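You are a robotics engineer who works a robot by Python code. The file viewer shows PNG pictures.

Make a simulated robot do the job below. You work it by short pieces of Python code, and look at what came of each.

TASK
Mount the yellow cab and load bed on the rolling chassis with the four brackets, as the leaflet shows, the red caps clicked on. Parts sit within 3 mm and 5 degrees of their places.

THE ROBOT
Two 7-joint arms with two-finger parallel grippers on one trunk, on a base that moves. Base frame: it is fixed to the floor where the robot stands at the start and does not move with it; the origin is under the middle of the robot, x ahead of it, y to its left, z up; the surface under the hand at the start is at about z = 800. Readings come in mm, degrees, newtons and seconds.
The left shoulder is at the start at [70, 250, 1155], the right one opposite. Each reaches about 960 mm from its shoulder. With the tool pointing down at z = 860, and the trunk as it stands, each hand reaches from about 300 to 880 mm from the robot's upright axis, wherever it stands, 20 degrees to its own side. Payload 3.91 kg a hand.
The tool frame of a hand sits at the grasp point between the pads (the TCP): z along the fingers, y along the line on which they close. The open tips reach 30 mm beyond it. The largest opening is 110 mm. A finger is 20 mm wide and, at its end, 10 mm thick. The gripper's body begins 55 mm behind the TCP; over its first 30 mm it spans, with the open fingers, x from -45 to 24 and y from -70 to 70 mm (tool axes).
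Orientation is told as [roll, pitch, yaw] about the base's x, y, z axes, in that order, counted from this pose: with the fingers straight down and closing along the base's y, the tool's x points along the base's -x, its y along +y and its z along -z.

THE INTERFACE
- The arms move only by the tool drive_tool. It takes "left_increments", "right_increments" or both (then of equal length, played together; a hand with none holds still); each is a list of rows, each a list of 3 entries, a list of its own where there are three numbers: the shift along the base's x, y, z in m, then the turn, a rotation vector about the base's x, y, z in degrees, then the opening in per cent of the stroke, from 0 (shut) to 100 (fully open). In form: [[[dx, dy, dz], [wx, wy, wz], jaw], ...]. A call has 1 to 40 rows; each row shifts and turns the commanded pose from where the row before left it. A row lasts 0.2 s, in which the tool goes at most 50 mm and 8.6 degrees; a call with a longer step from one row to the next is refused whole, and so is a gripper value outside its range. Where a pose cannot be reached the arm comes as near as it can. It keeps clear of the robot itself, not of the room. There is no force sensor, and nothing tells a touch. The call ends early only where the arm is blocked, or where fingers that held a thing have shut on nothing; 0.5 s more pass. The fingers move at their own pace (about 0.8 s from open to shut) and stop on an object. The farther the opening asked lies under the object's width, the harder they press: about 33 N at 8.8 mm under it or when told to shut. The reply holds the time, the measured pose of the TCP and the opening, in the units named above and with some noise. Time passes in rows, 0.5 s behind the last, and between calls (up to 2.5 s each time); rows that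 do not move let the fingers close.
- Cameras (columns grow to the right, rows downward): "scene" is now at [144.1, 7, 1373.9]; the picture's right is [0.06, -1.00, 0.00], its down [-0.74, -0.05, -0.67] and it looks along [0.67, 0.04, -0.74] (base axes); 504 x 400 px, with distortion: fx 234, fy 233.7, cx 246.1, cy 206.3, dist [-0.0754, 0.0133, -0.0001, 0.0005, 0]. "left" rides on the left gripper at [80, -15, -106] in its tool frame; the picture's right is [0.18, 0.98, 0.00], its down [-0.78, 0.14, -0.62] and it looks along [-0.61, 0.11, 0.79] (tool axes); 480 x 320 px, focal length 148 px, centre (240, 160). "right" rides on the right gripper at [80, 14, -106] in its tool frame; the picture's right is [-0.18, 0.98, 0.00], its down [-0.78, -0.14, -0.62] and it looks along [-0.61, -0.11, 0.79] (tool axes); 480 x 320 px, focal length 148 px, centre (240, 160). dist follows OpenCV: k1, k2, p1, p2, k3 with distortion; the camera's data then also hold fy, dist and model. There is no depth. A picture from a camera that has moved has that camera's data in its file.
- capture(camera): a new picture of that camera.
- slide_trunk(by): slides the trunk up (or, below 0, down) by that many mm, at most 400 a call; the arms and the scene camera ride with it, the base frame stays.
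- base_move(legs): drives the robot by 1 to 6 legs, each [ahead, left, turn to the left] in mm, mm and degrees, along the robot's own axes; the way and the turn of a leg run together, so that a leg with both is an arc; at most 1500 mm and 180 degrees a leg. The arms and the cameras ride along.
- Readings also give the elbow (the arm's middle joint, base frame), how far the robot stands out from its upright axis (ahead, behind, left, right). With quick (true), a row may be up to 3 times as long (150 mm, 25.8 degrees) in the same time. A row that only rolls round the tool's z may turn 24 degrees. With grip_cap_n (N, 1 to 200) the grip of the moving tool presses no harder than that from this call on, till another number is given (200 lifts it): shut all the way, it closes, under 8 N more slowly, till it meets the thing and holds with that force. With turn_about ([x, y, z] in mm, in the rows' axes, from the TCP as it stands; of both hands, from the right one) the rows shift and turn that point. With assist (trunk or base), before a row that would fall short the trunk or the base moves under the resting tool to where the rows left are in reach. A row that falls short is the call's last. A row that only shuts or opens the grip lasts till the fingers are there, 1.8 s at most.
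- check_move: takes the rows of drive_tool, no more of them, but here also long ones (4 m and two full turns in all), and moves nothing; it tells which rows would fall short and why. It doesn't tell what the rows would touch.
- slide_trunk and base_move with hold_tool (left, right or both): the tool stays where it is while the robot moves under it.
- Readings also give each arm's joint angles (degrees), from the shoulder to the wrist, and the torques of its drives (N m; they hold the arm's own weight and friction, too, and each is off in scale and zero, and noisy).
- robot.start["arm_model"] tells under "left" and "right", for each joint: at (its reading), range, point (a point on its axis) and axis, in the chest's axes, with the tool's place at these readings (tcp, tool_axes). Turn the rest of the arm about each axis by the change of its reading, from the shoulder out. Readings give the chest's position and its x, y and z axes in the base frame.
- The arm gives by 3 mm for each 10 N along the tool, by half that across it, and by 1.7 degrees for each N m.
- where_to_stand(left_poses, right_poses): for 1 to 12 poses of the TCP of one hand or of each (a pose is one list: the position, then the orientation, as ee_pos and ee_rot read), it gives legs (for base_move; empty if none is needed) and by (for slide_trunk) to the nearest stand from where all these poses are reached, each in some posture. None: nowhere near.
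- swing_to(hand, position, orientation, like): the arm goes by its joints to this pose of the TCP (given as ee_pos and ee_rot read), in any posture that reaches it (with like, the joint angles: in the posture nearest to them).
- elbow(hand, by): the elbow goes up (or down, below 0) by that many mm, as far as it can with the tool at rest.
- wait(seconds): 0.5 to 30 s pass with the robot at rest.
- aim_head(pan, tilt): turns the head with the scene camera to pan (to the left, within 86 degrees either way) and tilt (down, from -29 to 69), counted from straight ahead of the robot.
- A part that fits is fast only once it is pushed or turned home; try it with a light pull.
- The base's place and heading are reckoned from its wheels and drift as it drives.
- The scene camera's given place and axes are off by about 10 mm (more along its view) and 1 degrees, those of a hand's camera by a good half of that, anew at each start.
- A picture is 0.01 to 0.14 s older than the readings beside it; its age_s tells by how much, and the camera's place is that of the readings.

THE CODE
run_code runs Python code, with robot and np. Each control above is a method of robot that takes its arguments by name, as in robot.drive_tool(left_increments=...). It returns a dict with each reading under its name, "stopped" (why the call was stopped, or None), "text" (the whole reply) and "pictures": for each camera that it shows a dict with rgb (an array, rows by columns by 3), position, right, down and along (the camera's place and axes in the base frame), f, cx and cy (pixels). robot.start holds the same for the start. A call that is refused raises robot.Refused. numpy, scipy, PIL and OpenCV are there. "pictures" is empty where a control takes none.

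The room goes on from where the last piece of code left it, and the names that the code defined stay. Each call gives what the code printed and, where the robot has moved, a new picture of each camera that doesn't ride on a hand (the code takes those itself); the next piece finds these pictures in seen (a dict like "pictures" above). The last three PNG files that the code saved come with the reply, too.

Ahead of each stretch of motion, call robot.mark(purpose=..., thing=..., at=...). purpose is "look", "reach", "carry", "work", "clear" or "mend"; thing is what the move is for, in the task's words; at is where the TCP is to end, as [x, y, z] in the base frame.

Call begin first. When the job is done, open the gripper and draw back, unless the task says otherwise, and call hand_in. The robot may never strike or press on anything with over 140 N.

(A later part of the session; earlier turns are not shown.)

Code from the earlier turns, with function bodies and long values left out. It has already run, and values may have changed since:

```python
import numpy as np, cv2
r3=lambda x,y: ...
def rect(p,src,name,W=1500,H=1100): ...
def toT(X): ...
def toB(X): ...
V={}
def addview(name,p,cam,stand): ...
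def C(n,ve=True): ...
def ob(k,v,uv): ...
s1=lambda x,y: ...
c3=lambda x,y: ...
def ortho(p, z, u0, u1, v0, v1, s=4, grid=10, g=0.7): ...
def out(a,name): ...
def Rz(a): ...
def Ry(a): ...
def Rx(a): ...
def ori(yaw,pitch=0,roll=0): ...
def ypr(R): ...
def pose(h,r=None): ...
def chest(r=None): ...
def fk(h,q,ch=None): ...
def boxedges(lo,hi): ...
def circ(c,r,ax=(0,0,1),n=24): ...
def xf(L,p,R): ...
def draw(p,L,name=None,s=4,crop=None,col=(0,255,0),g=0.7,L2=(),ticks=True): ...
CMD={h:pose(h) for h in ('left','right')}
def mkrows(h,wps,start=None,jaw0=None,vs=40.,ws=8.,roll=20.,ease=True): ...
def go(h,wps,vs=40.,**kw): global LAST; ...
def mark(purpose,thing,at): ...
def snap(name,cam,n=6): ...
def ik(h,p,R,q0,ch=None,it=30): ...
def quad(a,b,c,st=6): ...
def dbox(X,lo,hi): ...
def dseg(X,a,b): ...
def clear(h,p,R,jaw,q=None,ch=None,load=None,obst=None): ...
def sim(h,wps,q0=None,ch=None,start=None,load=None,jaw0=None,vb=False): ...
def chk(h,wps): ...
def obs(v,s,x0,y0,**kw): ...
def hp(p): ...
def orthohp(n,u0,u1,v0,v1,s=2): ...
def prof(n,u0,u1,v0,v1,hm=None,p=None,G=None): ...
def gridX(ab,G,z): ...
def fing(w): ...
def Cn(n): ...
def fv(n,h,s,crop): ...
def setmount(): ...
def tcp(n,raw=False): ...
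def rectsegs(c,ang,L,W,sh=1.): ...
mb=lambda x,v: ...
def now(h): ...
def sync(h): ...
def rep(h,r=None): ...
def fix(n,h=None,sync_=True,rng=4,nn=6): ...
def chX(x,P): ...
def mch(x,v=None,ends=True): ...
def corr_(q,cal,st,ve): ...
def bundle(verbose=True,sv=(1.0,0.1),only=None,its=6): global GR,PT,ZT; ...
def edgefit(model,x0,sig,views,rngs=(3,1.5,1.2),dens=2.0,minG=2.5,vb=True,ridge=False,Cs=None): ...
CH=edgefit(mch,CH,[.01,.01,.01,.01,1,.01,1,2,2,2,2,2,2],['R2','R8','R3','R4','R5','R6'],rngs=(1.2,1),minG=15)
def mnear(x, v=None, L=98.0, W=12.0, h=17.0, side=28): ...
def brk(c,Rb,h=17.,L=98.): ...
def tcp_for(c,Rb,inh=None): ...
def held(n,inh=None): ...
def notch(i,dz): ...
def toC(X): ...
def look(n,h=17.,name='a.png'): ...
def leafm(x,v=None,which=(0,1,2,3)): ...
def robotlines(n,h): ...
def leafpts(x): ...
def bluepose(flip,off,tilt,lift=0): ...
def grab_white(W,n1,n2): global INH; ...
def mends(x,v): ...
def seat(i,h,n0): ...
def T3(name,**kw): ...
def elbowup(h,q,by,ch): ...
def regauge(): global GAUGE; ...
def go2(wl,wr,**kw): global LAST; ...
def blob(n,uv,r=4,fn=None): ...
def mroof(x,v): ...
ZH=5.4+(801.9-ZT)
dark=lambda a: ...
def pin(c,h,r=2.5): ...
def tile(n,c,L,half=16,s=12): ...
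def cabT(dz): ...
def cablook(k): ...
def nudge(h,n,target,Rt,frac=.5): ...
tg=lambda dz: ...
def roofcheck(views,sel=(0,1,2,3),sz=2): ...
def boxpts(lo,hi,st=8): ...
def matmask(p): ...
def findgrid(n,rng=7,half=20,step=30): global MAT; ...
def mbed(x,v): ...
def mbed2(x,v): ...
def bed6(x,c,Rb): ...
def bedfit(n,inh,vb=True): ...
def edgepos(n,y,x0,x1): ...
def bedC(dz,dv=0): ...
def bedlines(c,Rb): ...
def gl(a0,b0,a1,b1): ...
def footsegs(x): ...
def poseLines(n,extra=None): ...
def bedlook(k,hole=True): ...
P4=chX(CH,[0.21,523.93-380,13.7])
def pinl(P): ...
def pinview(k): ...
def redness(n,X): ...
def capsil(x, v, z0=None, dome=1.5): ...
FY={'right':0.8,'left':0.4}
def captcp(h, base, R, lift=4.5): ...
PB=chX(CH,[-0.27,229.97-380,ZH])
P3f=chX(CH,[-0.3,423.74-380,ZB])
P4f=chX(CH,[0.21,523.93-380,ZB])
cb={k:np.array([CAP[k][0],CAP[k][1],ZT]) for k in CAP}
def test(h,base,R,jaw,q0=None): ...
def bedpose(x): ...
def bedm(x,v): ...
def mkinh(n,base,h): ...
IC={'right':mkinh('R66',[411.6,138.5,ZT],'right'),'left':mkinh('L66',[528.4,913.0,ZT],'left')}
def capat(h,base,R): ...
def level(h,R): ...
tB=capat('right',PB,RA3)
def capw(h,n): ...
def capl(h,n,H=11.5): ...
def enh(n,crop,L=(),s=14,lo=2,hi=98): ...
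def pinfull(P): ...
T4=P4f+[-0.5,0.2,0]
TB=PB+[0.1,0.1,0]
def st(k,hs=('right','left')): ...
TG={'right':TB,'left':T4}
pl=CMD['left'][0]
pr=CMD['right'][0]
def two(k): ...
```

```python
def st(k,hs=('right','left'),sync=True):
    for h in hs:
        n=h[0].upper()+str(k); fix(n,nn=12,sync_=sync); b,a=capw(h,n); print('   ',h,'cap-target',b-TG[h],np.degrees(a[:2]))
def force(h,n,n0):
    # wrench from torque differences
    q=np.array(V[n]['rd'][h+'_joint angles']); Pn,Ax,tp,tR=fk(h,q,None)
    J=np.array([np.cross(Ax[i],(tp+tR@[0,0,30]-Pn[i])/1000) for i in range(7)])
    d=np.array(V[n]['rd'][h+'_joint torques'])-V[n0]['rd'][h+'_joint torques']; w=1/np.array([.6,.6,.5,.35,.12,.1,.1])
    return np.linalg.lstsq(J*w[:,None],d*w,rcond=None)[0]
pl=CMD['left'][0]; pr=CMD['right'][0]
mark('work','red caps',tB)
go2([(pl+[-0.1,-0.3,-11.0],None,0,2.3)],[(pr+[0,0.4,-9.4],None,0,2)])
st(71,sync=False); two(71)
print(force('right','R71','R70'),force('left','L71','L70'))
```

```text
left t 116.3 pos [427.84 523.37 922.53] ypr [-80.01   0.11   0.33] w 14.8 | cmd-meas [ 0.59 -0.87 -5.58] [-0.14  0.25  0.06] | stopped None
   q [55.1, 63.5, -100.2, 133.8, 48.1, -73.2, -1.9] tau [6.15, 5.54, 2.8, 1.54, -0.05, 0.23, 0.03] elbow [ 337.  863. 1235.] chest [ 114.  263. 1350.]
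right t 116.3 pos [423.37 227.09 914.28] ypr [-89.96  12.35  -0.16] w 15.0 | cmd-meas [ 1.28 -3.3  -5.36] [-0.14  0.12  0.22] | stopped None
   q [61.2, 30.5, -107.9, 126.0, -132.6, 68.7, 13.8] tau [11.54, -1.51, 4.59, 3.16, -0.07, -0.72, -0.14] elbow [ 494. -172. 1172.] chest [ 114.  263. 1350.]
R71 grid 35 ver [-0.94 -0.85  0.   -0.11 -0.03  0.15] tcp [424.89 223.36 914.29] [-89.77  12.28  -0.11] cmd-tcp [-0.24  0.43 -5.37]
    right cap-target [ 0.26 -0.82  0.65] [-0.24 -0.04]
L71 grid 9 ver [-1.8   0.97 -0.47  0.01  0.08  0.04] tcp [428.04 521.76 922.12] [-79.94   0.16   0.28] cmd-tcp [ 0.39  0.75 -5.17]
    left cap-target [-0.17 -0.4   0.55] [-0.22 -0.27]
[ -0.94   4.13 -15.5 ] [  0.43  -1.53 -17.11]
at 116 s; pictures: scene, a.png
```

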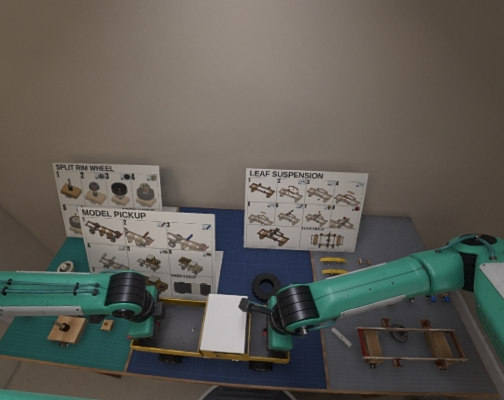

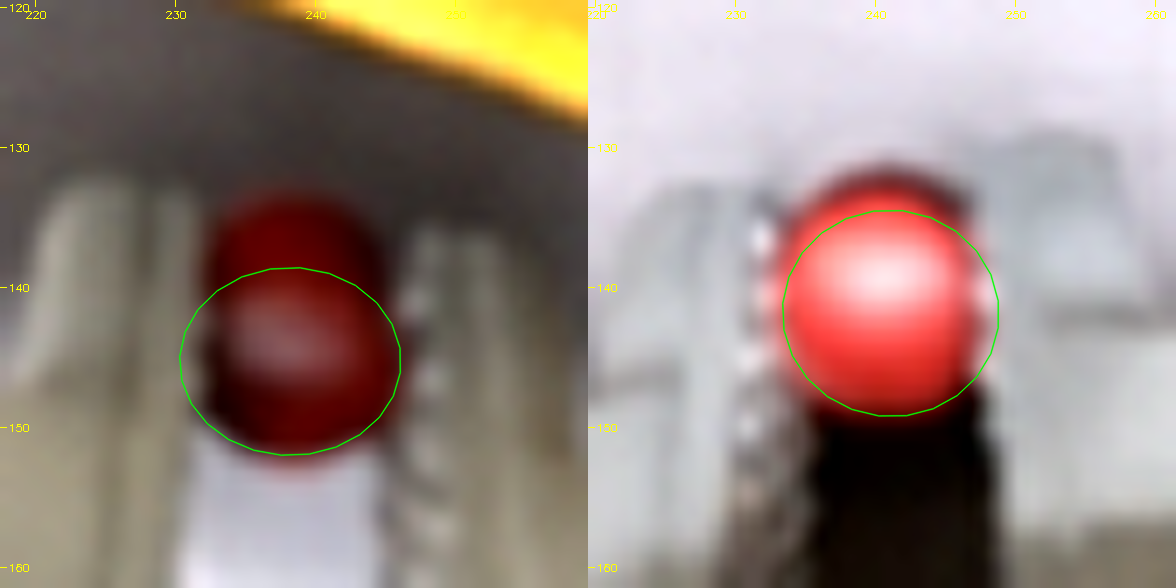

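```python
pl=CMD['left'][0]; pr=CMD['right'][0]
go2([(pl+[0,0,-3.2],None,0,1.7)],[(pr+[0,0,-3.2],None,0,1.7)])
st(72,sync=False); two(72)
print(force('right','R72','R70'),force('left','L72','L70'))
```

```text
left t 117.1 pos [427.65 523.97 920.61] ypr [-80.13   0.14   0.38] w 15.1 | cmd-meas [ 0.78 -1.47 -6.86] [-0.17  0.3   0.18] | stopped None
   q [55.0, 63.3, -100.2, 133.6, 48.0, -73.1, -2.0] tau [5.48, 5.63, 1.84, 0.3, -0.03, 0.49, 0.08] elbow [ 338.  861. 1232.] chest [ 112.  262. 1348.]
right t 117.1 pos [422.92 226.08 914.67] ypr [-89.82  12.56  -0.14] w 14.9 | cmd-meas [ 1.73 -2.28 -8.95] [-0.35  0.15  0.09] | stopped None
   q [61.2, 30.7, -107.8, 126.0, -132.7, 68.4, 13.7] tau [11.94, 0.42, 2.77, 2.19, 0.09, -0.11, -0.2] elbow [ 492. -173. 1176.] chest [ 112.  262. 1348.]
R72 grid 35 ver [-0.36 -0.13 -0.39 -0.02 -0.03  0.05] tcp [424.92 223.28 914.21] [-89.73  12.58  -0.08] cmd-tcp [-0.27  0.51 -8.49]
    right cap-target [ 0.3  -0.73  0.6 ] [-0.26 -0.33]
L72 grid 9 ver [-1.75  0.04  0.04 -0.02  0.06  0.08] tcp [428.   521.42 920.75] [-80.02   0.16   0.35] cmd-tcp [ 0.43  1.09 -7.  ]
    left cap-target [-0.17 -0.74 -0.83] [-0.29 -0.28]
[ -0.77   1.51 -17.69] [  0.93  -2.44 -22.55]
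at 117 s; pictures: scene, a.png
```

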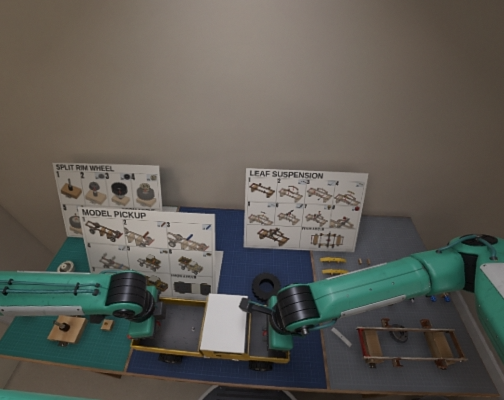

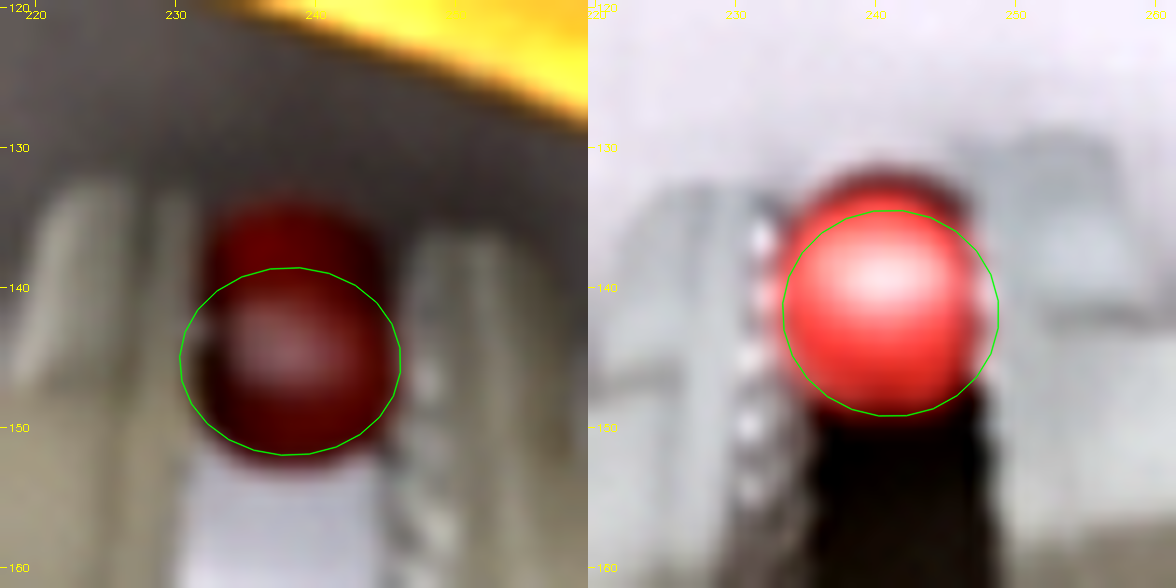

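```python
pl=CMD['left'][0]; pr=CMD['right'][0]
go2([(pl+[0,-0.3,6.5],None,0,3.3),(pl+[0,-0.3,9.5],None,0,1.5)],[(pr+[0,0,7.8],None,0,4),(pr+[0,0,10.8],None,0,1.5)])
st(73,sync=False); fix('S73',nn=10)
print(force('right','R73','R70'),force('left','L73','L70'))
for n in ('R67','R70','R71','R72','R73'): print(n,end=' '); roofcheck([n])
for n in ('L67','L70','L71','L72','L73'):
    print(n,end=' '); edgefit(lambda x,v:bedm(np.r_[x[:3],0,0,x[3]],v),[-1.5,-.5,0,-.3],[2,2,3,1],[n],rngs=(3,1.5,1))
two(73)
cabL=[np.array(s) for s in rectsegs(chX(CH,[0,331.2-380,ZH+100.2]),CH[1],129.6,98.5,2)]
out(np.vstack([np.hstack([draw(n,cabL,None,2,(50,0,400,200)) for n in ('R71','R73')]),np.hstack([draw(n,bedlines(bedC(0)+[-1.3,-.5,0],Rz(CH[1])),None,4,(155,60,330,190)) for n in ('L71','L73')])]),'b.png')
```

```text
left t 118.2 pos [428.97 525.31 922.66] ypr [-80.07  -0.09   0.16] w 14.7 | cmd-meas [-0.54 -3.1   0.58] [0.09 0.12 0.12] | stopped None
   q [55.0, 63.6, -100.0, 134.0, 48.2, -73.2, -2.0] tau [11.19, 7.53, 6.2, 5.0, -0.14, -0.49, 0.12] elbow [ 334.  863. 1232.] chest [ 116.  263. 1348.]
right t 118.2 pos [423.07 226.9  916.34] ypr [-89.93  11.82  -0.32] w 14.9 | cmd-meas [ 1.59 -3.11  0.18] [ 0.4  -0.03  0.16] | stopped None
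   q [61.3, 30.3, -107.7, 126.3, -132.3, 69.4, 14.1] tau [17.7, -2.53, 9.5, 7.98, -0.41, -1.07, -0.12] elbow [ 491. -171. 1170.] chest [ 116.  263. 1348.]
R73 grid 35 ver [-0.18 -0.3  -1.21 -0.01  0.02  0.03] tcp [425.11 223.98 915.06] [-89.87  11.85  -0.32] cmd-tcp [-0.46 -0.18  1.46]
    right cap-target [ 0.37 -0.46  1.37] [-0.03  0.4 ]
L73 grid 9 ver [-2.76 -0.8  -0.89 -0.05  0.09  0.05] tcp [428.21 521.82 921.91] [-79.99  -0.09   0.09] cmd-tcp [0.22 0.38 1.34]
    left cap-target [-0.08 -0.5   0.32] [-0.08  0.01]
S73 grid 28 ver [-0.23 -0.3   0.16  0.01  0.   -0.07]
[0.05 1.46 5.45] [0.06 1.79 2.17]
R67 roof [  0.22 230.41  -0.96] -0.07127901714784313
R70 roof [ -0.37 230.07   0.54] -0.01130613362665811
R71 roof [  0.02 230.36   0.34] -0.05432648444617649
R72 roof [  0.02 230.33   0.35] -0.08779142923044969
R73 roof [ -0.18 230.14   0.41] -0.031049726873670802
L67 fit [-1.15 -0.85  0.59 -0.34] +- [0.05 0.04 0.09 0.04] n 142 med px 0.11
L70 fit [-0.87 -1.03  0.37 -0.4 ] +- [0.05 0.04 0.08 0.04] n 142 med px 0.13
L71 fit [-2.14 -2.05 -2.76 -0.39] +- [0.06 0.04 0.08 0.04] n 141 med px 0.13
L72 fit [-1.29 -0.99  0.45 -0.39] +- [0.07 0.05 0.09 0.04] n 133 med px 0.18
L73 fit [-2.38 -2.41 -1.1  -0.41] +- [0.06 0.05 0.1  0.04] n 131 med px 0.15
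at 118 s; pictures: scene, a.png, b.png
```

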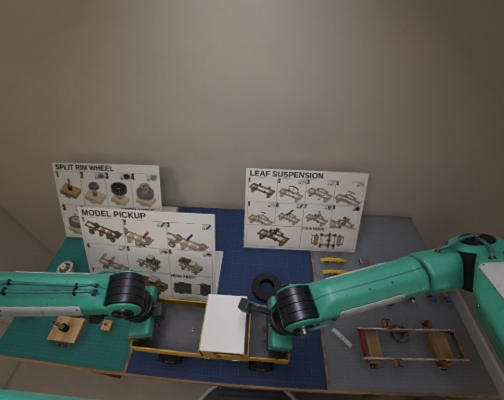

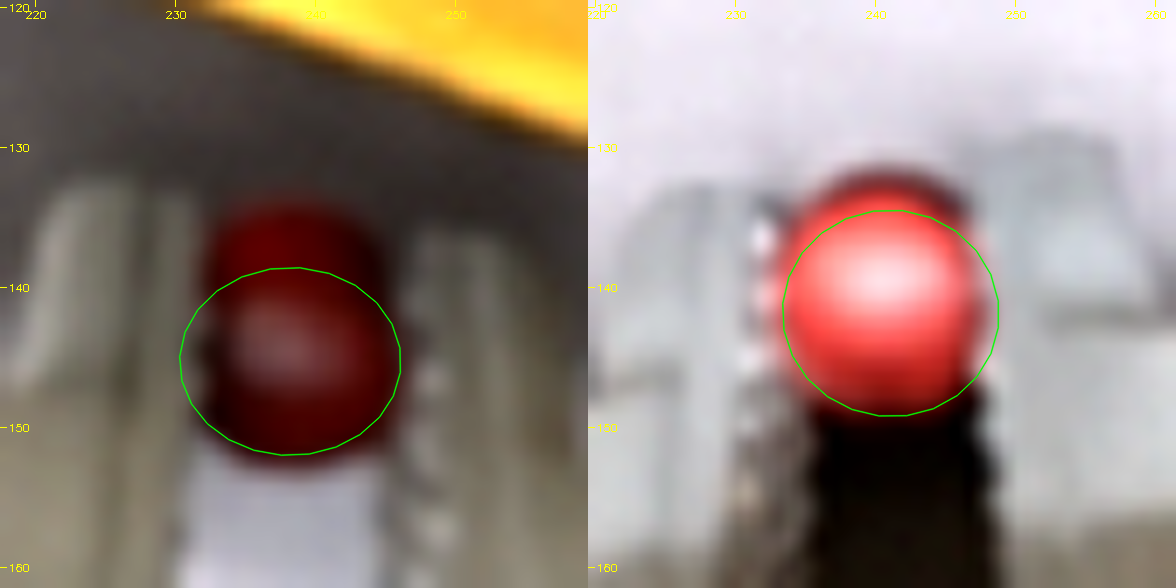

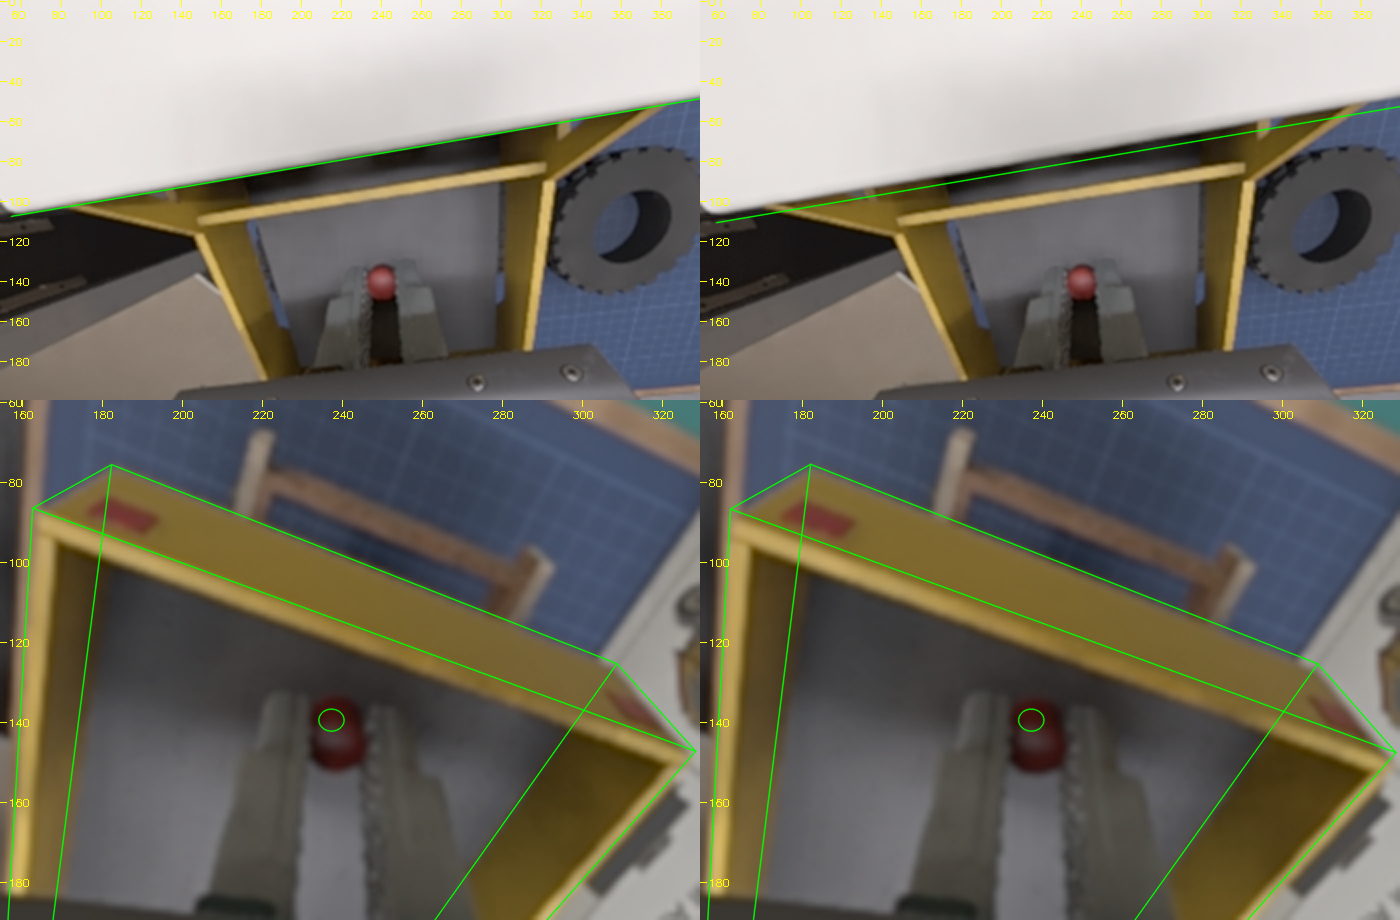

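```python
pl=CMD['left'][0]; pr=CMD['right'][0]
go2([(pl+[0,0,2.5],None,0,1.3)],[(pr+[0,0,2.5],None,0,1.3)])
st(74,sync=False); fix('S74',nn=10)
print(force('right','R74','R70'),force('left','L74','L70'))
def bonnet(x,v):
    # firewall top edges & side wall tops as ridges
    c=chX(CH,[0,0,0])+np.r_[x[:3]]; Rr=Rz(CH[1]+x[3])
    return [[c+Rr@np.array(a) for a in s] for s in ([[-50,277-380,55.5],[50,277-380,55.5]],[[-63.5,235-380,55.5],[-63.5,268-380,55.5]],[[63.5,225-380,55.5],[63.5,268-380,55.5]])]
def bedtop(x,v):
    c=bedC(0)+np.r_[x[:3]]; Rr=Rz(CH[1]+x[3])
    return [[c+Rr@np.array(a) for a in s] for s in ([[-55,88,38.9],[55,88,38.9]],[[-62.3,35,38.9],[-62.3,82,38.9]],[[62.3,40,38.9],[62.3,82,38.9]])]
for k in (67,70,71,72,73,74): print(k,end=' '); edgefit(bonnet,[0,0,0,0],[3,3,3,1],[f'R{k}'],rngs=(4,3,2),ridge=True)
for k in (67,70,71,72,73,74): print(k,end=' '); edgefit(bedtop,[-1,-.5,0,0],[3,3,3,1],[f'L{k}'],rngs=(4,3,2),ridge=True)
two(74)
out(np.vstack([np.hstack([draw(n,cabL,None,2,(50,0,400,200)) for n in ('R71','R74')]),np.hstack([draw(n,bedlines(bedC(0)+[-1.3,-.5,0],Rz(CH[1])),None,4,(155,60,330,190)) for n in ('L71','L74')])]),'b.png')
```

```text
left t 119.1 pos [427.54 525.06 924.36] ypr [-80.08  -0.18   0.01] w 14.7 | cmd-meas [ 0.89 -2.85  1.39] [ 0.21 -0.02  0.12] | stopped None
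   q [55.3, 63.9, -99.8, 134.2, 48.8, -73.2, -2.3] tau [11.95, 7.71, 6.56, 4.25, -0.42, -0.67, 0.05] elbow [ 336.  865. 1235.] chest [ 115.  263. 1349.]
right t 119.1 pos [422.43 227.89 918.98] ypr [-89.95  12.09  -0.34] w 14.9 | cmd-meas [ 2.22 -4.1   0.04] [ 0.12 -0.05  0.17] | stopped None
   q [61.5, 30.3, -107.4, 126.7, -132.1, 69.6, 14.2] tau [16.6, -1.15, 8.7, 7.47, -0.1, -0.91, -0.22] elbow [ 495. -172. 1177.] chest [ 115.  263. 1349.]
R74 grid 36 ver [ 0.15 -0.4   0.02 -0.09 -0.05  0.06] tcp [425.   224.68 918.99] [-89.84  12.04  -0.26] cmd-tcp [-0.35 -0.89  0.03]
    right cap-target [0.29 0.36 5.32] [-0.09  0.21]
L74 grid 9 ver [-0.86  0.09  0.3  -0.01  0.04  0.04] tcp [428.75 522.54 924.76] [-80.01  -0.15  -0.01] cmd-tcp [-0.31 -0.33  0.99]
    left cap-target [0.4  0.17 3.17] [0.01 0.09]
S74 grid 28 ver [-0.28 -0.26  0.19  0.01 -0.   -0.06]
[-0.84  0.71  3.  ] [1.31 2.85 2.05]
67 fit [ 0.01 -3.23 -3.76 -0.1 ] +- [0.17 0.03 0.16 0.07] n 99 med px 0.11
70 fit [ 2.92 -0.11 -3.62 -1.44] +- [0.62 3.   0.12 0.26] n 47 med px 0.20
71 fit [ 3.14 -0.31 -3.36 -1.54] +- [0.59 0.31 0.12 0.26] n 49 med px 0.25
72 fit [ 0.53 -2.88 -3.43 -0.43] +- [0.54 0.12 0.12 0.23] n 73 med px 0.28
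73 fit [-0.1  -2.49 -3.03 -0.12] +- [0.13 0.03 0.11 0.05] n 117 med px 0.11
74 fit [ 0.14 -1.58  0.36 -0.26] +- [0.13 0.03 0.09 0.05] n 117 med px 0.10
67 fit [-1.19 -0.26  0.62 -0.24] +- [0.07 0.05 0.1  0.05] n 110 med px 0.09
70 fit [-1.04 -0.34  0.7  -0.23] +- [0.07 0.04 0.09 0.05] n 114 med px 0.10
71 fit [-1.19 -0.38  0.54 -0.27] +- [0.06 0.04 0.08 0.05] n 121 med px 0.09
72 fit [-1.27 -0.45  0.51 -0.28] +- [0.06 0.04 0.08 0.05] n 121 med px 0.10
73 fit [-1.18 -0.79  1.94 -0.26] +- [0.07 0.04 0.08 0.05] n 120 med px 0.10
74 fit [-0.75 -1.25  5.14 -0.15] +- [0.07 0.05 0.08 0.05] n 119 med px 0.09
at 119 s; pictures: scene, a.png, b.png
```

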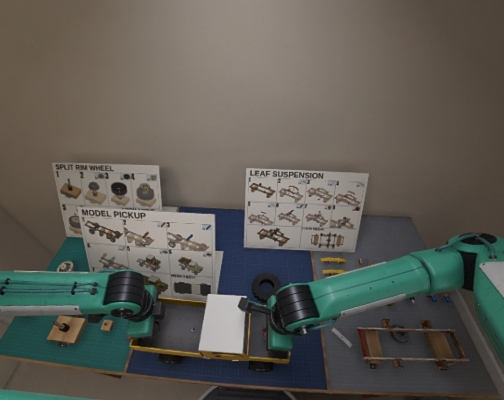

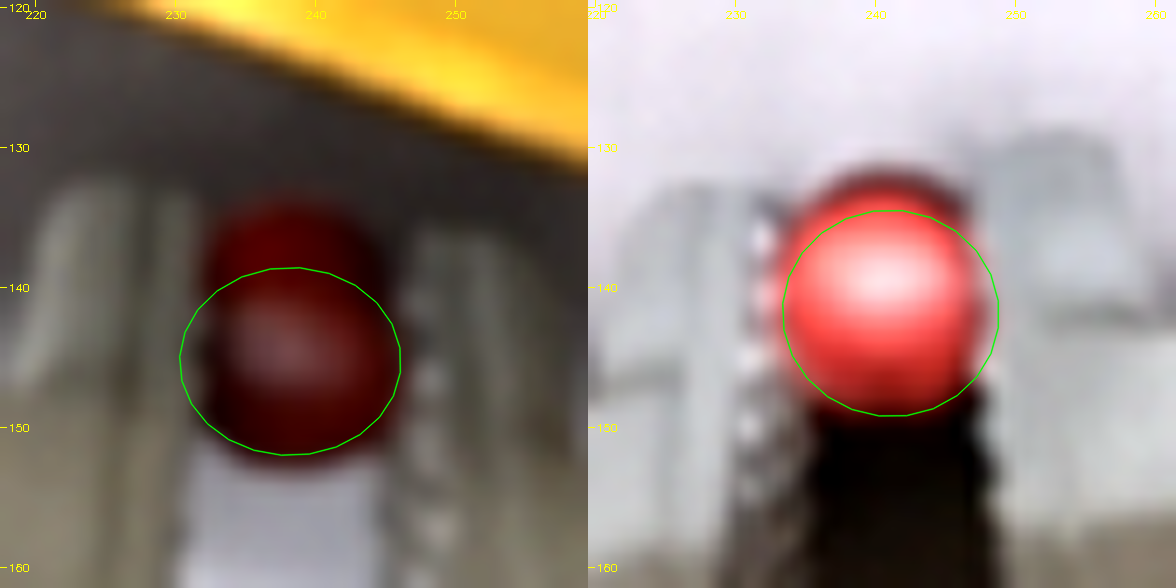

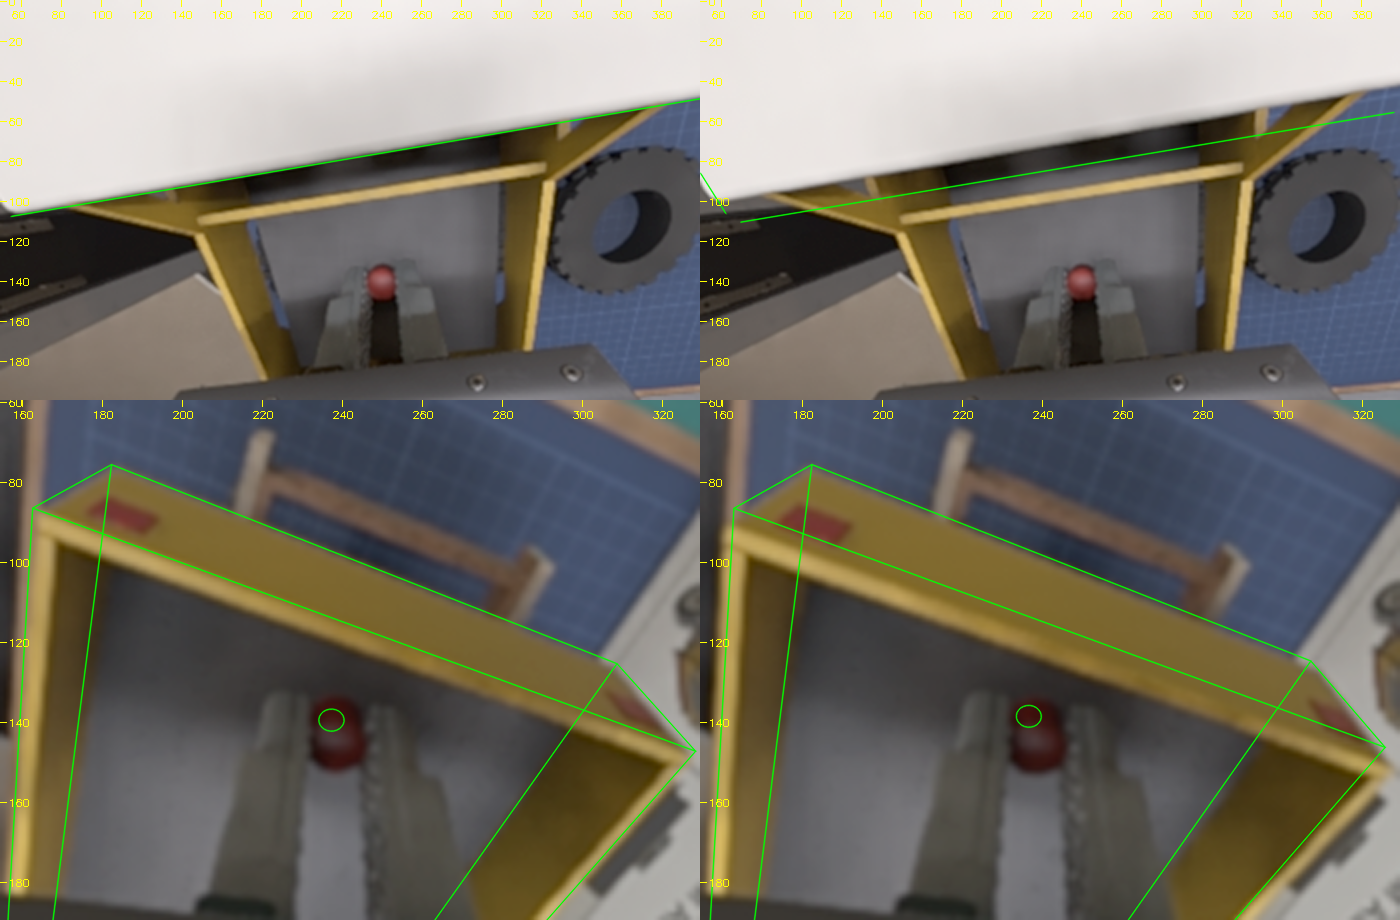

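```python
pl=CMD['left'][0]; pr=CMD['right'][0]
go2([(pl+[0,0,-7.0],None,0,1.8)],[(pr+[0,-0.2,-6.8],None,0,1.8)])
st(75,sync=False); fix('S75',nn=10)
print(force('right','R75','R70'),force('left','L75','L70'))
for k in (67,70,71,72,75): print(k,end=' '); edgefit(bonnet,[0,-3,-3.5,0],[3,3,3,1],[f'R{k}'],rngs=(4,3,2),ridge=True)
for k in (67,75): print(k,end=' '); edgefit(bedtop,[-1,-.5,0,0],[3,3,3,1],[f'L{k}'],rngs=(4,3,2),ridge=True)
roofcheck(['R75']); roofcheck(['S75'])
two(75)
```

```text
left t 120.1 pos [427.68 524.78 921.68] ypr [-79.9   -0.08   0.25] w 14.7 | cmd-meas [ 0.75 -2.58 -2.94] [ 0.07  0.21 -0.06] | stopped None
   q [54.9, 63.5, -99.9, 133.8, 48.1, -73.1, -2.0] tau [9.28, 6.9, 4.86, 3.33, -0.17, -0.23, 0.08] elbow [ 336.  865. 1233.] chest [ 114.  264. 1348.]
right t 120.1 pos [423.9  227.33 914.16] ypr [-89.85  12.18  -0.21] w 14.9 | cmd-meas [ 0.75 -3.73 -1.94] [0.03 0.08 0.1 ] | stopped None
   q [61.9, 30.3, -108.4, 126.3, -132.4, 68.6, 14.5] tau [15.07, -1.39, 7.6, 5.98, -0.26, -0.9, -0.16] elbow [ 494. -168. 1177.] chest [ 114.  264. 1348.]
R75 grid 35 ver [-1.04 -1.09 -0.04 -0.08  0.03  0.01] tcp [425.06 223.47 914.11] [-89.82  12.14  -0.21] cmd-tcp [-0.41  0.13 -1.89]
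    right cap-target [ 0.37 -0.8   0.45] [-0.14  0.1 ]
L75 grid 9 ver [-1.14 -0.27 -1.06 -0.03  0.06 -0.07] tcp [428.44 521.81 920.75] [-79.94  -0.07   0.22] cmd-tcp [-0.01  0.4  -2.  ]
    left cap-target [ 0.21 -0.49 -0.83] [-0.2  -0.03]
S75 grid 29 ver [-0.2  -0.15  0.23  0.   -0.   -0.06]
[-0.32  2.26 -3.04] [ 0.54  0.67 -6.  ]
67 fit [ 0.04 -3.22 -3.75 -0.11] +- [0.17 0.03 0.16 0.07] n 99 med px 0.11
70 fit [-0.36 -3.39 -3.73 -0.04] +- [0.14 0.03 0.12 0.05] n 113 med px 0.10
71 fit [-0.2  -3.07 -3.71 -0.11] +- [0.14 0.03 0.11 0.05] n 116 med px 0.17
72 fit [-0.18 -3.08 -3.65 -0.1 ] +- [0.14 0.03 0.12 0.05] n 115 med px 0.15
75 fit [-0.15 -3.88 -3.68 -0.17] +- [0.14 0.03 0.12 0.05] n 117 med px 0.11
67 fit [-1.19 -0.26  0.62 -0.24] +- [0.07 0.05 0.1  0.05] n 110 med px 0.09
75 fit [-1.01  0.32  0.62 -0.18] +- [0.07 0.04 0.08 0.05] n 123 med px 0.09
roof [  0.56 229.69  -0.  ] -0.12124105999166301
roof [ -0.01 229.71   0.17] -0.2969090257506284
at 120 s; pictures: scene, a.png
```

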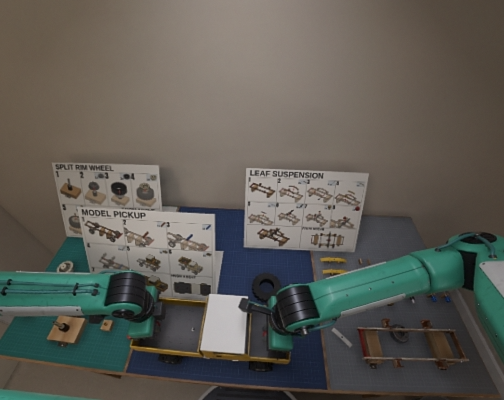

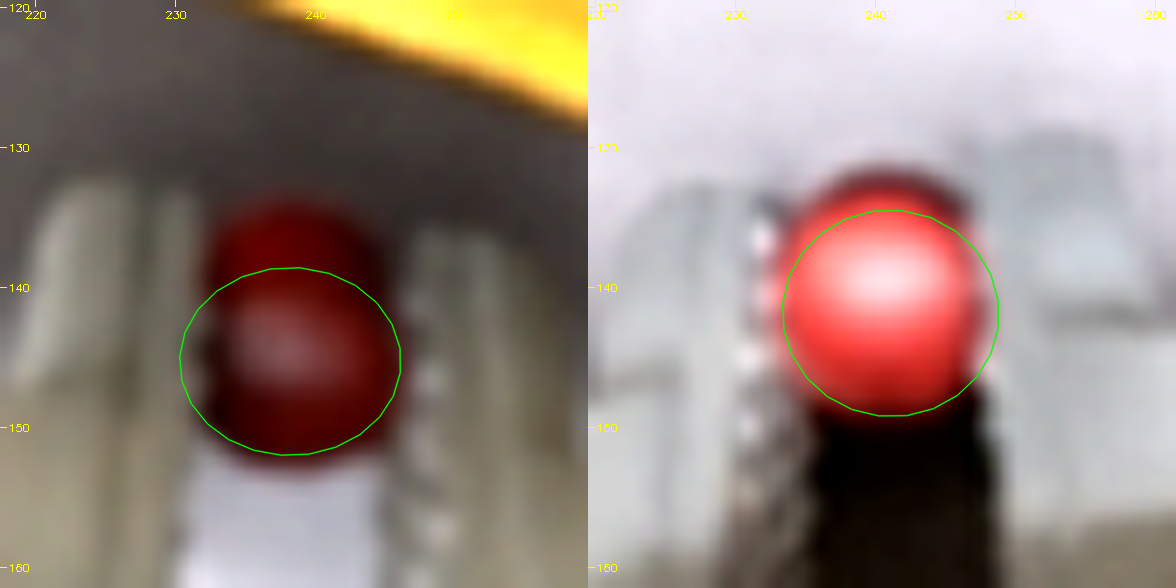

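```python
pl=CMD['left'][0]; pr=CMD['right'][0]
cb['C'][:2]=[413.0,628.1]
RC=ori(-90,-10); pC=captcp('left',cb['C'],RC,4.5)
wl=[(pl+[0,0,2],None,0),(None,None,30),(pl+[0,0,45],None,30,22),([424,550,992],ori(-86,-4),32,32),([417,612,990],RC,32,35),(pC+[0,5,115],RC,32,30),(pC+[0,0,35],RC,32,27)]
wr=[(pr+[0,0,2],None,0),(None,None,30),(pr+[0,-1,45],None,30,22),([422,205,1005],None,30,30),([415,80,1070],None,30,35)]
sim('left',wl); sim('right',wr); a=chk('left',wl); b=chk('right',wr)
if 'every row' in a['text'] and 'every row' in b['text']:
    mark('clear','red caps',[424,550,992]); go2(wl[:4],wr[:4])
    mark('reach','red caps',pC); go2(wl[4:],wr[4:])
    fix('L76',nn=12); fix('R76',nn=10); fix('S76',nn=10)
    xc=edgefit(capsil,[*cb['C'][:2],8,11.5],[3,3,.3,.3],['L76'],dens=1.)
    draw('L76',capsil(xc,'L76'),'a.png',3); draw('S76',[],'b.png',6,(110,280,320,390))
```

```text
q [  52.   79. -105.  123.   57.  -45.  -37.] elbow [ 247.  903. 1287.] 13 {'leaf1': (104, 'fing', 12), 'leaf2': (349, 'body', 0), 'leaf3': (293, 'body', 12), 'wall': (446, 'body', 0), 'cab': (85, 'body', 0), 'green': (88, 'cam', 12), 'bed': (22, 'fing', 1), 'chas': (19, 'fing', 0)}
ik short 9 11
ik short 10 18
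q [  62.   60.  -82.  144. -106.   80.   -8.] elbow [ 375. -323. 1248.] 11 {'leaf1': (186, 'fing', 1), 'leaf2': (298, 'body', 0), 'leaf3': (487, 'body', 0), 'wall': (371, 'up', 4), 'cab': (31, 'body', 0), 'green': (531, 'cam', 0), 'bed': (109, 'cam', 0), 'chas': (11, 'fing', 0)}
13 every row is in reach
11 right hand would fall short: row 9, 10, 11 (row 9: joint 4 at its end (1 is at the shoulder); short by 7.0 mm and 0.0 degrees; the last pose is in reach with the trunk moved by 100.0 mm; with assist the robot looks for a place from which the rows are in reach)
at 120 s; pictures: scene
```

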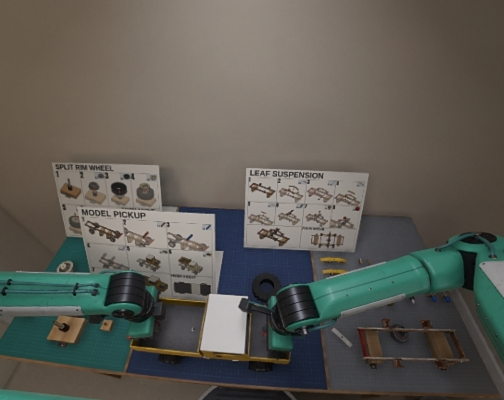

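```python
wr=[(pr+[0,0,2],None,0),(None,None,30),(pr+[0,-1,45],None,30,22),([428,205,1005],None,30,30),([475,70,1025],None,30,30)]
sim('right',wr); b=chk('right',wr)
if 'every row' in b['text']:
    mark('clear','red caps',[424,550,992]); go2(wl[:4],wr[:4])
    mark('reach','red caps',pC); go2(wl[4:],wr[4:])
    fix('L76',nn=12); fix('R76',nn=10); fix('S76',nn=10)
    xc=edgefit(capsil,[*cb['C'][:2],8,11.5],[3,3,.3,.3],['L76'],dens=1.)
    draw('L76',capsil(xc,'L76'),'a.png',3); draw('S76',[],'b.png',6,(110,280,320,390))
```

```text
q [  77.   60. -104.  136. -110.   66.  -11.] elbow [ 395. -322. 1295.] 11 {'leaf1': (186, 'fing', 1), 'leaf2': (298, 'body', 0), 'leaf3': (487, 'body', 0), 'wall': (371, 'up', 4), 'cab': (31, 'body', 0), 'green': (531, 'cam', 0), 'bed': (109, 'cam', 0), 'chas': (11, 'fing', 0)}
11 every row is in reach
left t 122.0 pos [422.5  551.14 993.31] ypr [-86.01  -3.99  -0.07] w 32.9 | cmd-meas [ 1.5  -1.14 -1.31] [-0.   -0.07  0.01] | stopped None
   q [62.0, 74.6, -97.1, 141.2, 58.9, -71.5, -15.3] tau [9.1, 6.12, 6.54, 3.58, 0.06, -0.1, 0.13] elbow [ 289.  895. 1286.] chest [ 115.  264. 1349.]
right t 122.0 pos [ 425.25  208.63 1005.99] ypr [-89.88  12.2   -0.4 ] w 29.9 | cmd-meas [ 2.75 -3.63 -0.99] [ 0.02 -0.11  0.09] | stopped None
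   q [69.3, 34.2, -102.0, 136.0, -122.0, 74.6, 15.2] tau [17.45, -0.81, 7.95, 4.53, -0.2, -0.28, -0.11] elbow [ 503. -195. 1225.] chest [ 115.  264. 1349.]
left t 123.9 pos [410.57 636.26 867.19] ypr [-90.02 -10.02  -0.2 ] w 32.9 | cmd-meas [ 2.03 -2.95  1.16] [ 0.02 -0.19  0.05] | stopped None
   q [50.2, 80.1, -103.3, 123.2, 56.3, -44.9, -36.9] tau [7.48, 10.97, 5.96, 4.02, -0.1, 0.01, 0.13] elbow [ 242.  903. 1291.] chest [ 116.  264. 1349.]
right t 123.9 pos [ 474.85   75.95 1024.33] ypr [-89.83  12.23  -0.28] w 29.9 | cmd-meas [ 0.15 -5.95  0.67] [-0.01  0.01  0.07] | stopped None
   q [75.5, 59.4, -102.2, 136.7, -111.1, 66.8, -10.1] tau [14.02, 0.59, 8.31, 4.45, -0.13, -0.27, -0.16] elbow [ 398. -320. 1290.] chest [ 116.  264. 1349.]
L76 grid 26 ver [-2.    0.15 -0.41 -0.06  0.05  0.05] tcp [410.65 633.75 867.05] [-89.93 -10.04  -0.23] cmd-tcp [ 1.95 -0.44  1.3 ]
R76 grid 52 ver [-0.84 -0.69 -0.51 -0.03  0.07 -0.07] tcp [ 476.09   72.56 1023.7 ] [-89.88  12.23  -0.33] cmd-tcp [-1.09 -2.56  1.3 ]
S76 grid 43 ver [-0.22 -0.08  0.24  0.   -0.01 -0.04]
fit [412.88 626.35   7.74  11.85] +- [0.1  0.21 0.09 0.27] n 42 med px 0.23
at 124 s; pictures: scene, a.png, b.png
```

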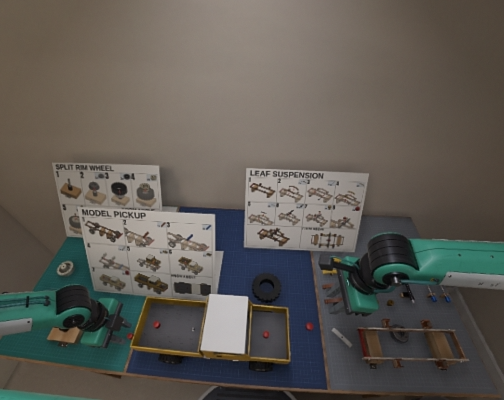

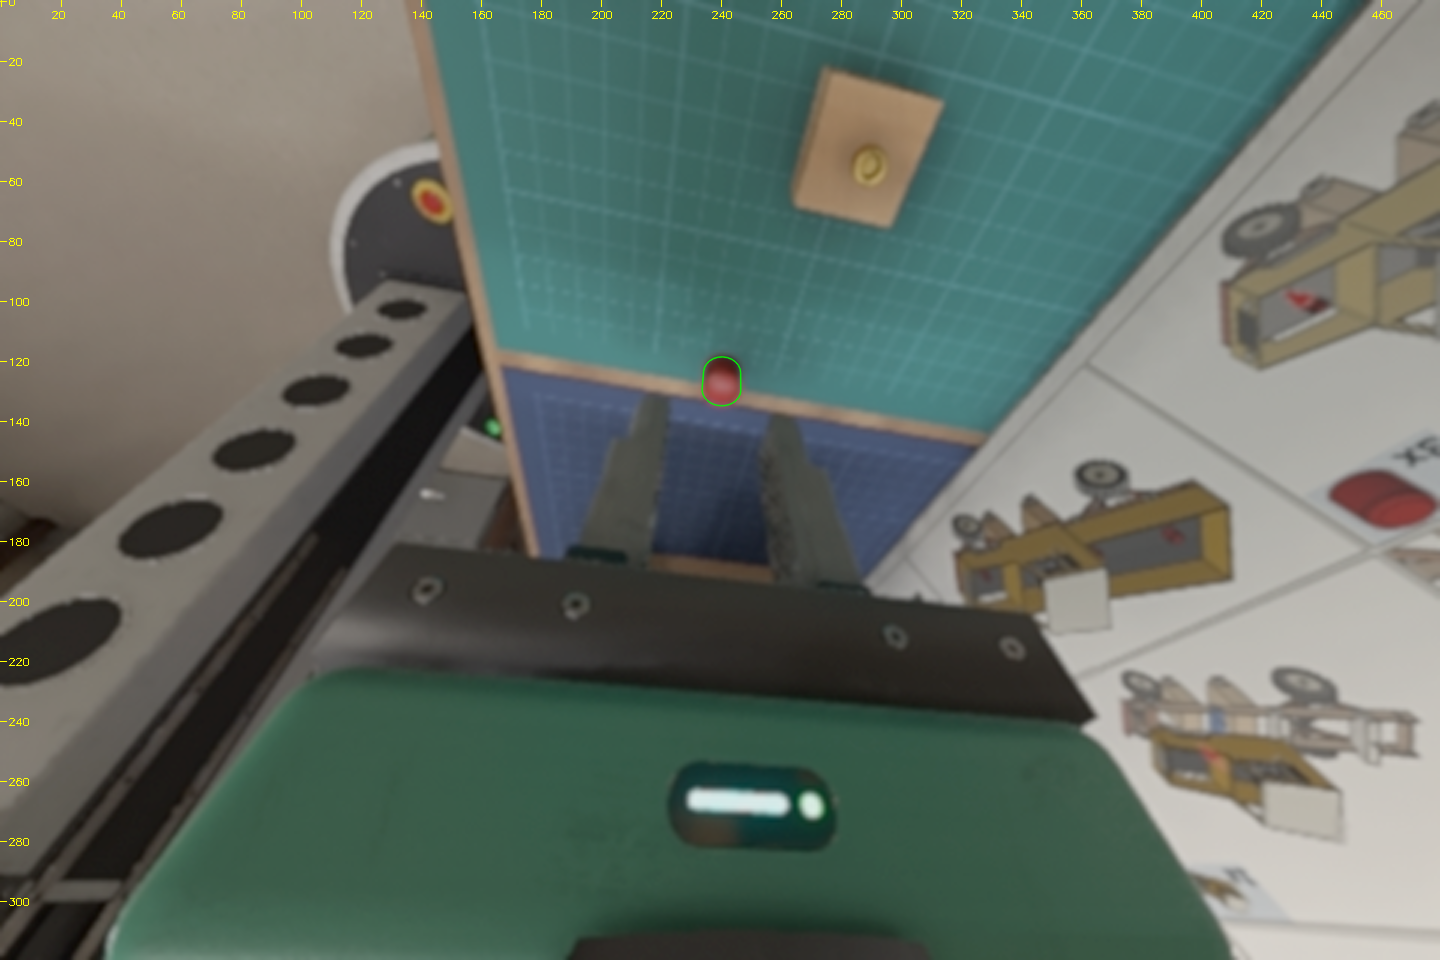

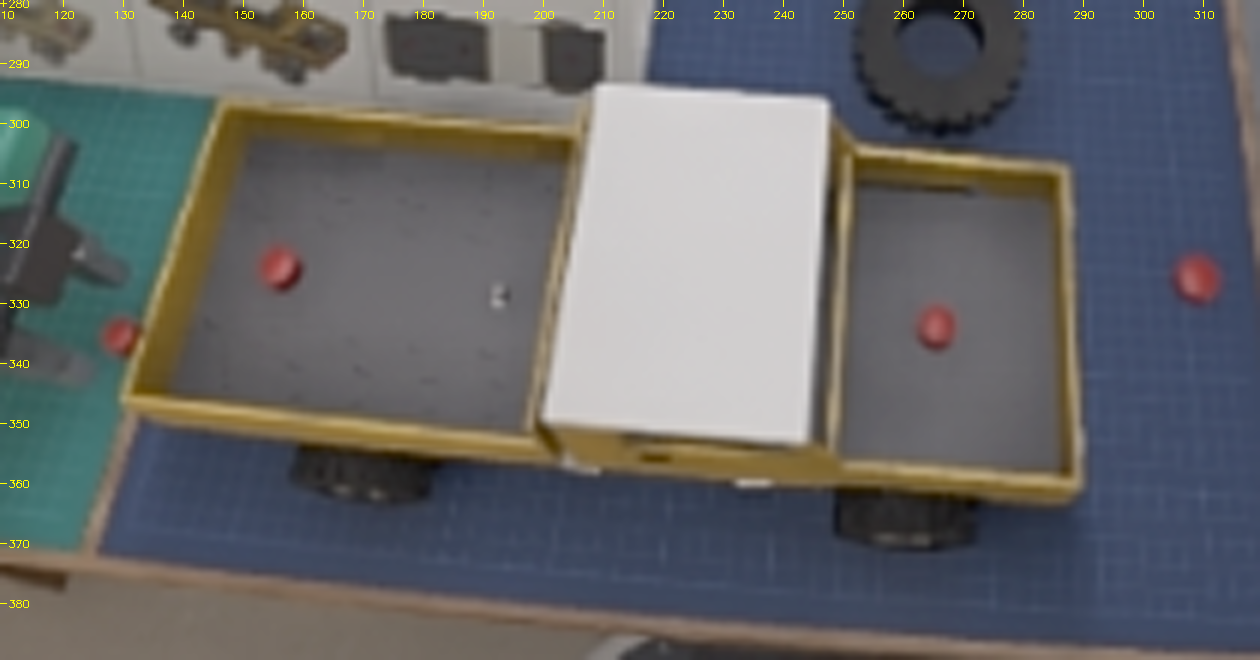

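```python
cb['C'][:2]=[412.9,627.7]
RC2=CMD['left'][1]; pC=captcp('left',cb['C'],RC2,4.5)
go('left',[(pC+[0,0,10],None,30,13),(pC+[0,0,0],None,30,5)])
fix('L77',nn=12); p,R=tcp('L77'); print('tip-cap',p+R@[0,FY['left'],30]-cb['C'])
out(enh('L77',(200,110,280,175),capsil([*cb['C'][:2],8,11.5],'L77'),12),'a.png')
```

```text
left t 124.9 pos [414.26 634.8  835.97] ypr [-89.95 -10.02  -0.26] w 29.9 | cmd-meas [-1.64 -1.87 -2.62] [-0.03 -0.03  0.02] | stopped None
   q [50.1, 76.3, -106.4, 118.6, 54.4, -41.7, -35.4] tau [7.76, 10.42, 5.22, 3.89, -0.06, 0.14, 0.06] elbow [ 261.  898. 1273.] chest [ 116.  264. 1349.]
L77 grid 27 ver [-2.29  0.72 -1.43 -0.06  0.06 -0.02] tcp [413.91 632.87 834.8 ] [-89.93 -10.04  -0.3 ] cmd-tcp [-1.3   0.07 -1.45]
tip-cap [ 1.26 -0.06  5.95]
at 125 s; pictures: scene, a.png
```

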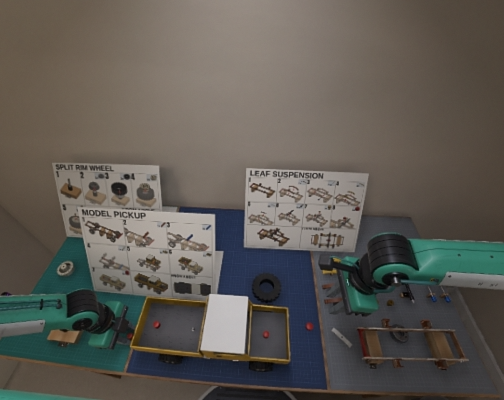

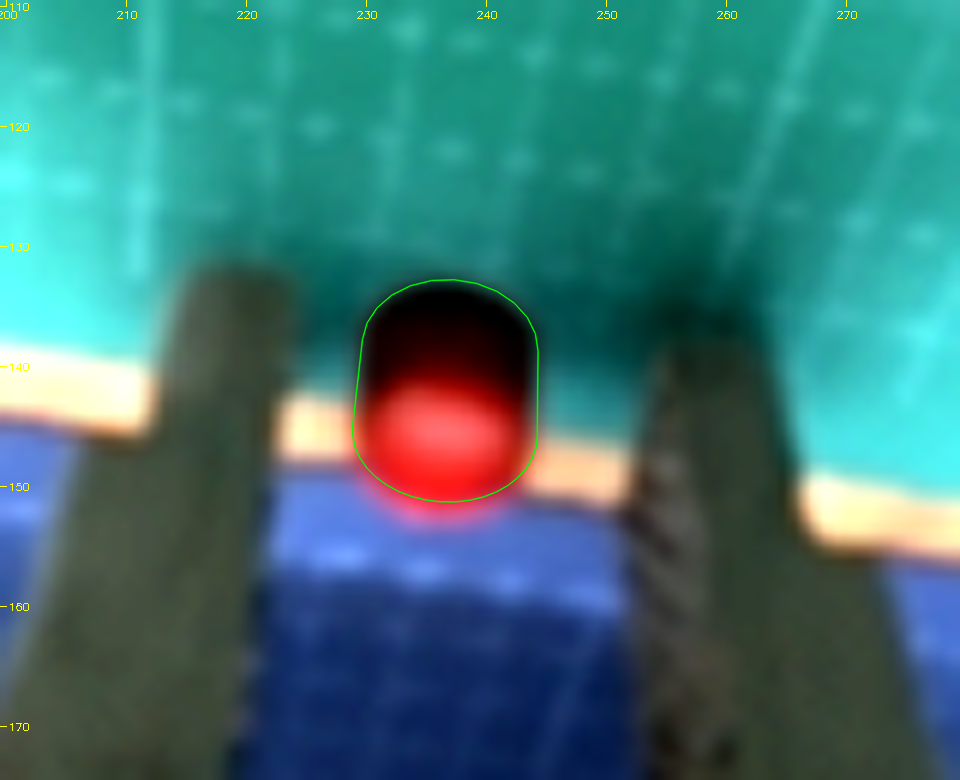

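```python
p,R=CMD['left']
go('left',[(p+[-1.1,-0.2,-1.7],None,30),(None,None,30),(None,None,0)])
fix('L78',nn=12); p,R=tcp('L78'); cb['C'][1]=627.5; print('tip-cap',p+R@[0,FY['left'],30]-cb['C'])
IC['left']=mkinh('L78',cb['C'],'left'); print(IC['left'])
out(enh('L78',(200,110,280,175),capl('left','L78',13),12),'a.png')
RC3=level('left',CMD['left'][1]); T3=P3f+[-0.4,0.0,0.5]; TG['left']=T3; t3=capat('left',T3,RC3)
wl=[(p+[0,1,30],None,0,15),([414,632,955],RC3,0,32),([419,595,992],RC3,0,28),([426,490,994],RC3,0,36),(t3+[0,14,52],RC3,0,26),(t3+[0,0,24],RC3,0,11)]
sim('left',wl); chk('left',wl)
```

```text
left t 125.9 pos [412.7  634.88 832.71] ypr [-90.09 -10.06  -0.01] w 14.4 | cmd-meas [ 0.12 -2.21  0.4 ] [0.03 0.29 0.11] | stopped None
   q [49.8, 76.2, -106.4, 118.4, 54.0, -41.3, -35.2] tau [7.87, 10.31, 4.56, 3.04, 0.01, -0.09, 0.02] elbow [ 261.  896. 1272.] chest [ 115.  264. 1349.]
L78 grid 27 ver [-1.45  0.53  0.1  -0.11  0.05  0.07] tcp [413.37 632.7  833.16] [-89.98 -10.13  -0.04] cmd-tcp [-0.56 -0.03 -0.06]
tip-cap [ 0.86 -0.08  4.32]
[array([ 0.84,  0.4 , 34.24]), array([-0.18, -0.  , -0.98])]
q [ 57.  53. -99. 135.  51. -70.  -3.] elbow [ 390.  823. 1210.] 16 {'leaf1': (93, 'body', 0), 'leaf2': (333, 'body', 15), 'leaf3': (283, 'body', 0), 'wall': (453, 'body', 12), 'cab': (31, 'body', 15), 'green': (70, 'cam', 0), 'bed': (26, 'fing', 15), 'chas': (38, 'body', 0)}
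16 every row is in reach
at 126 s; pictures: scene, a.png
```

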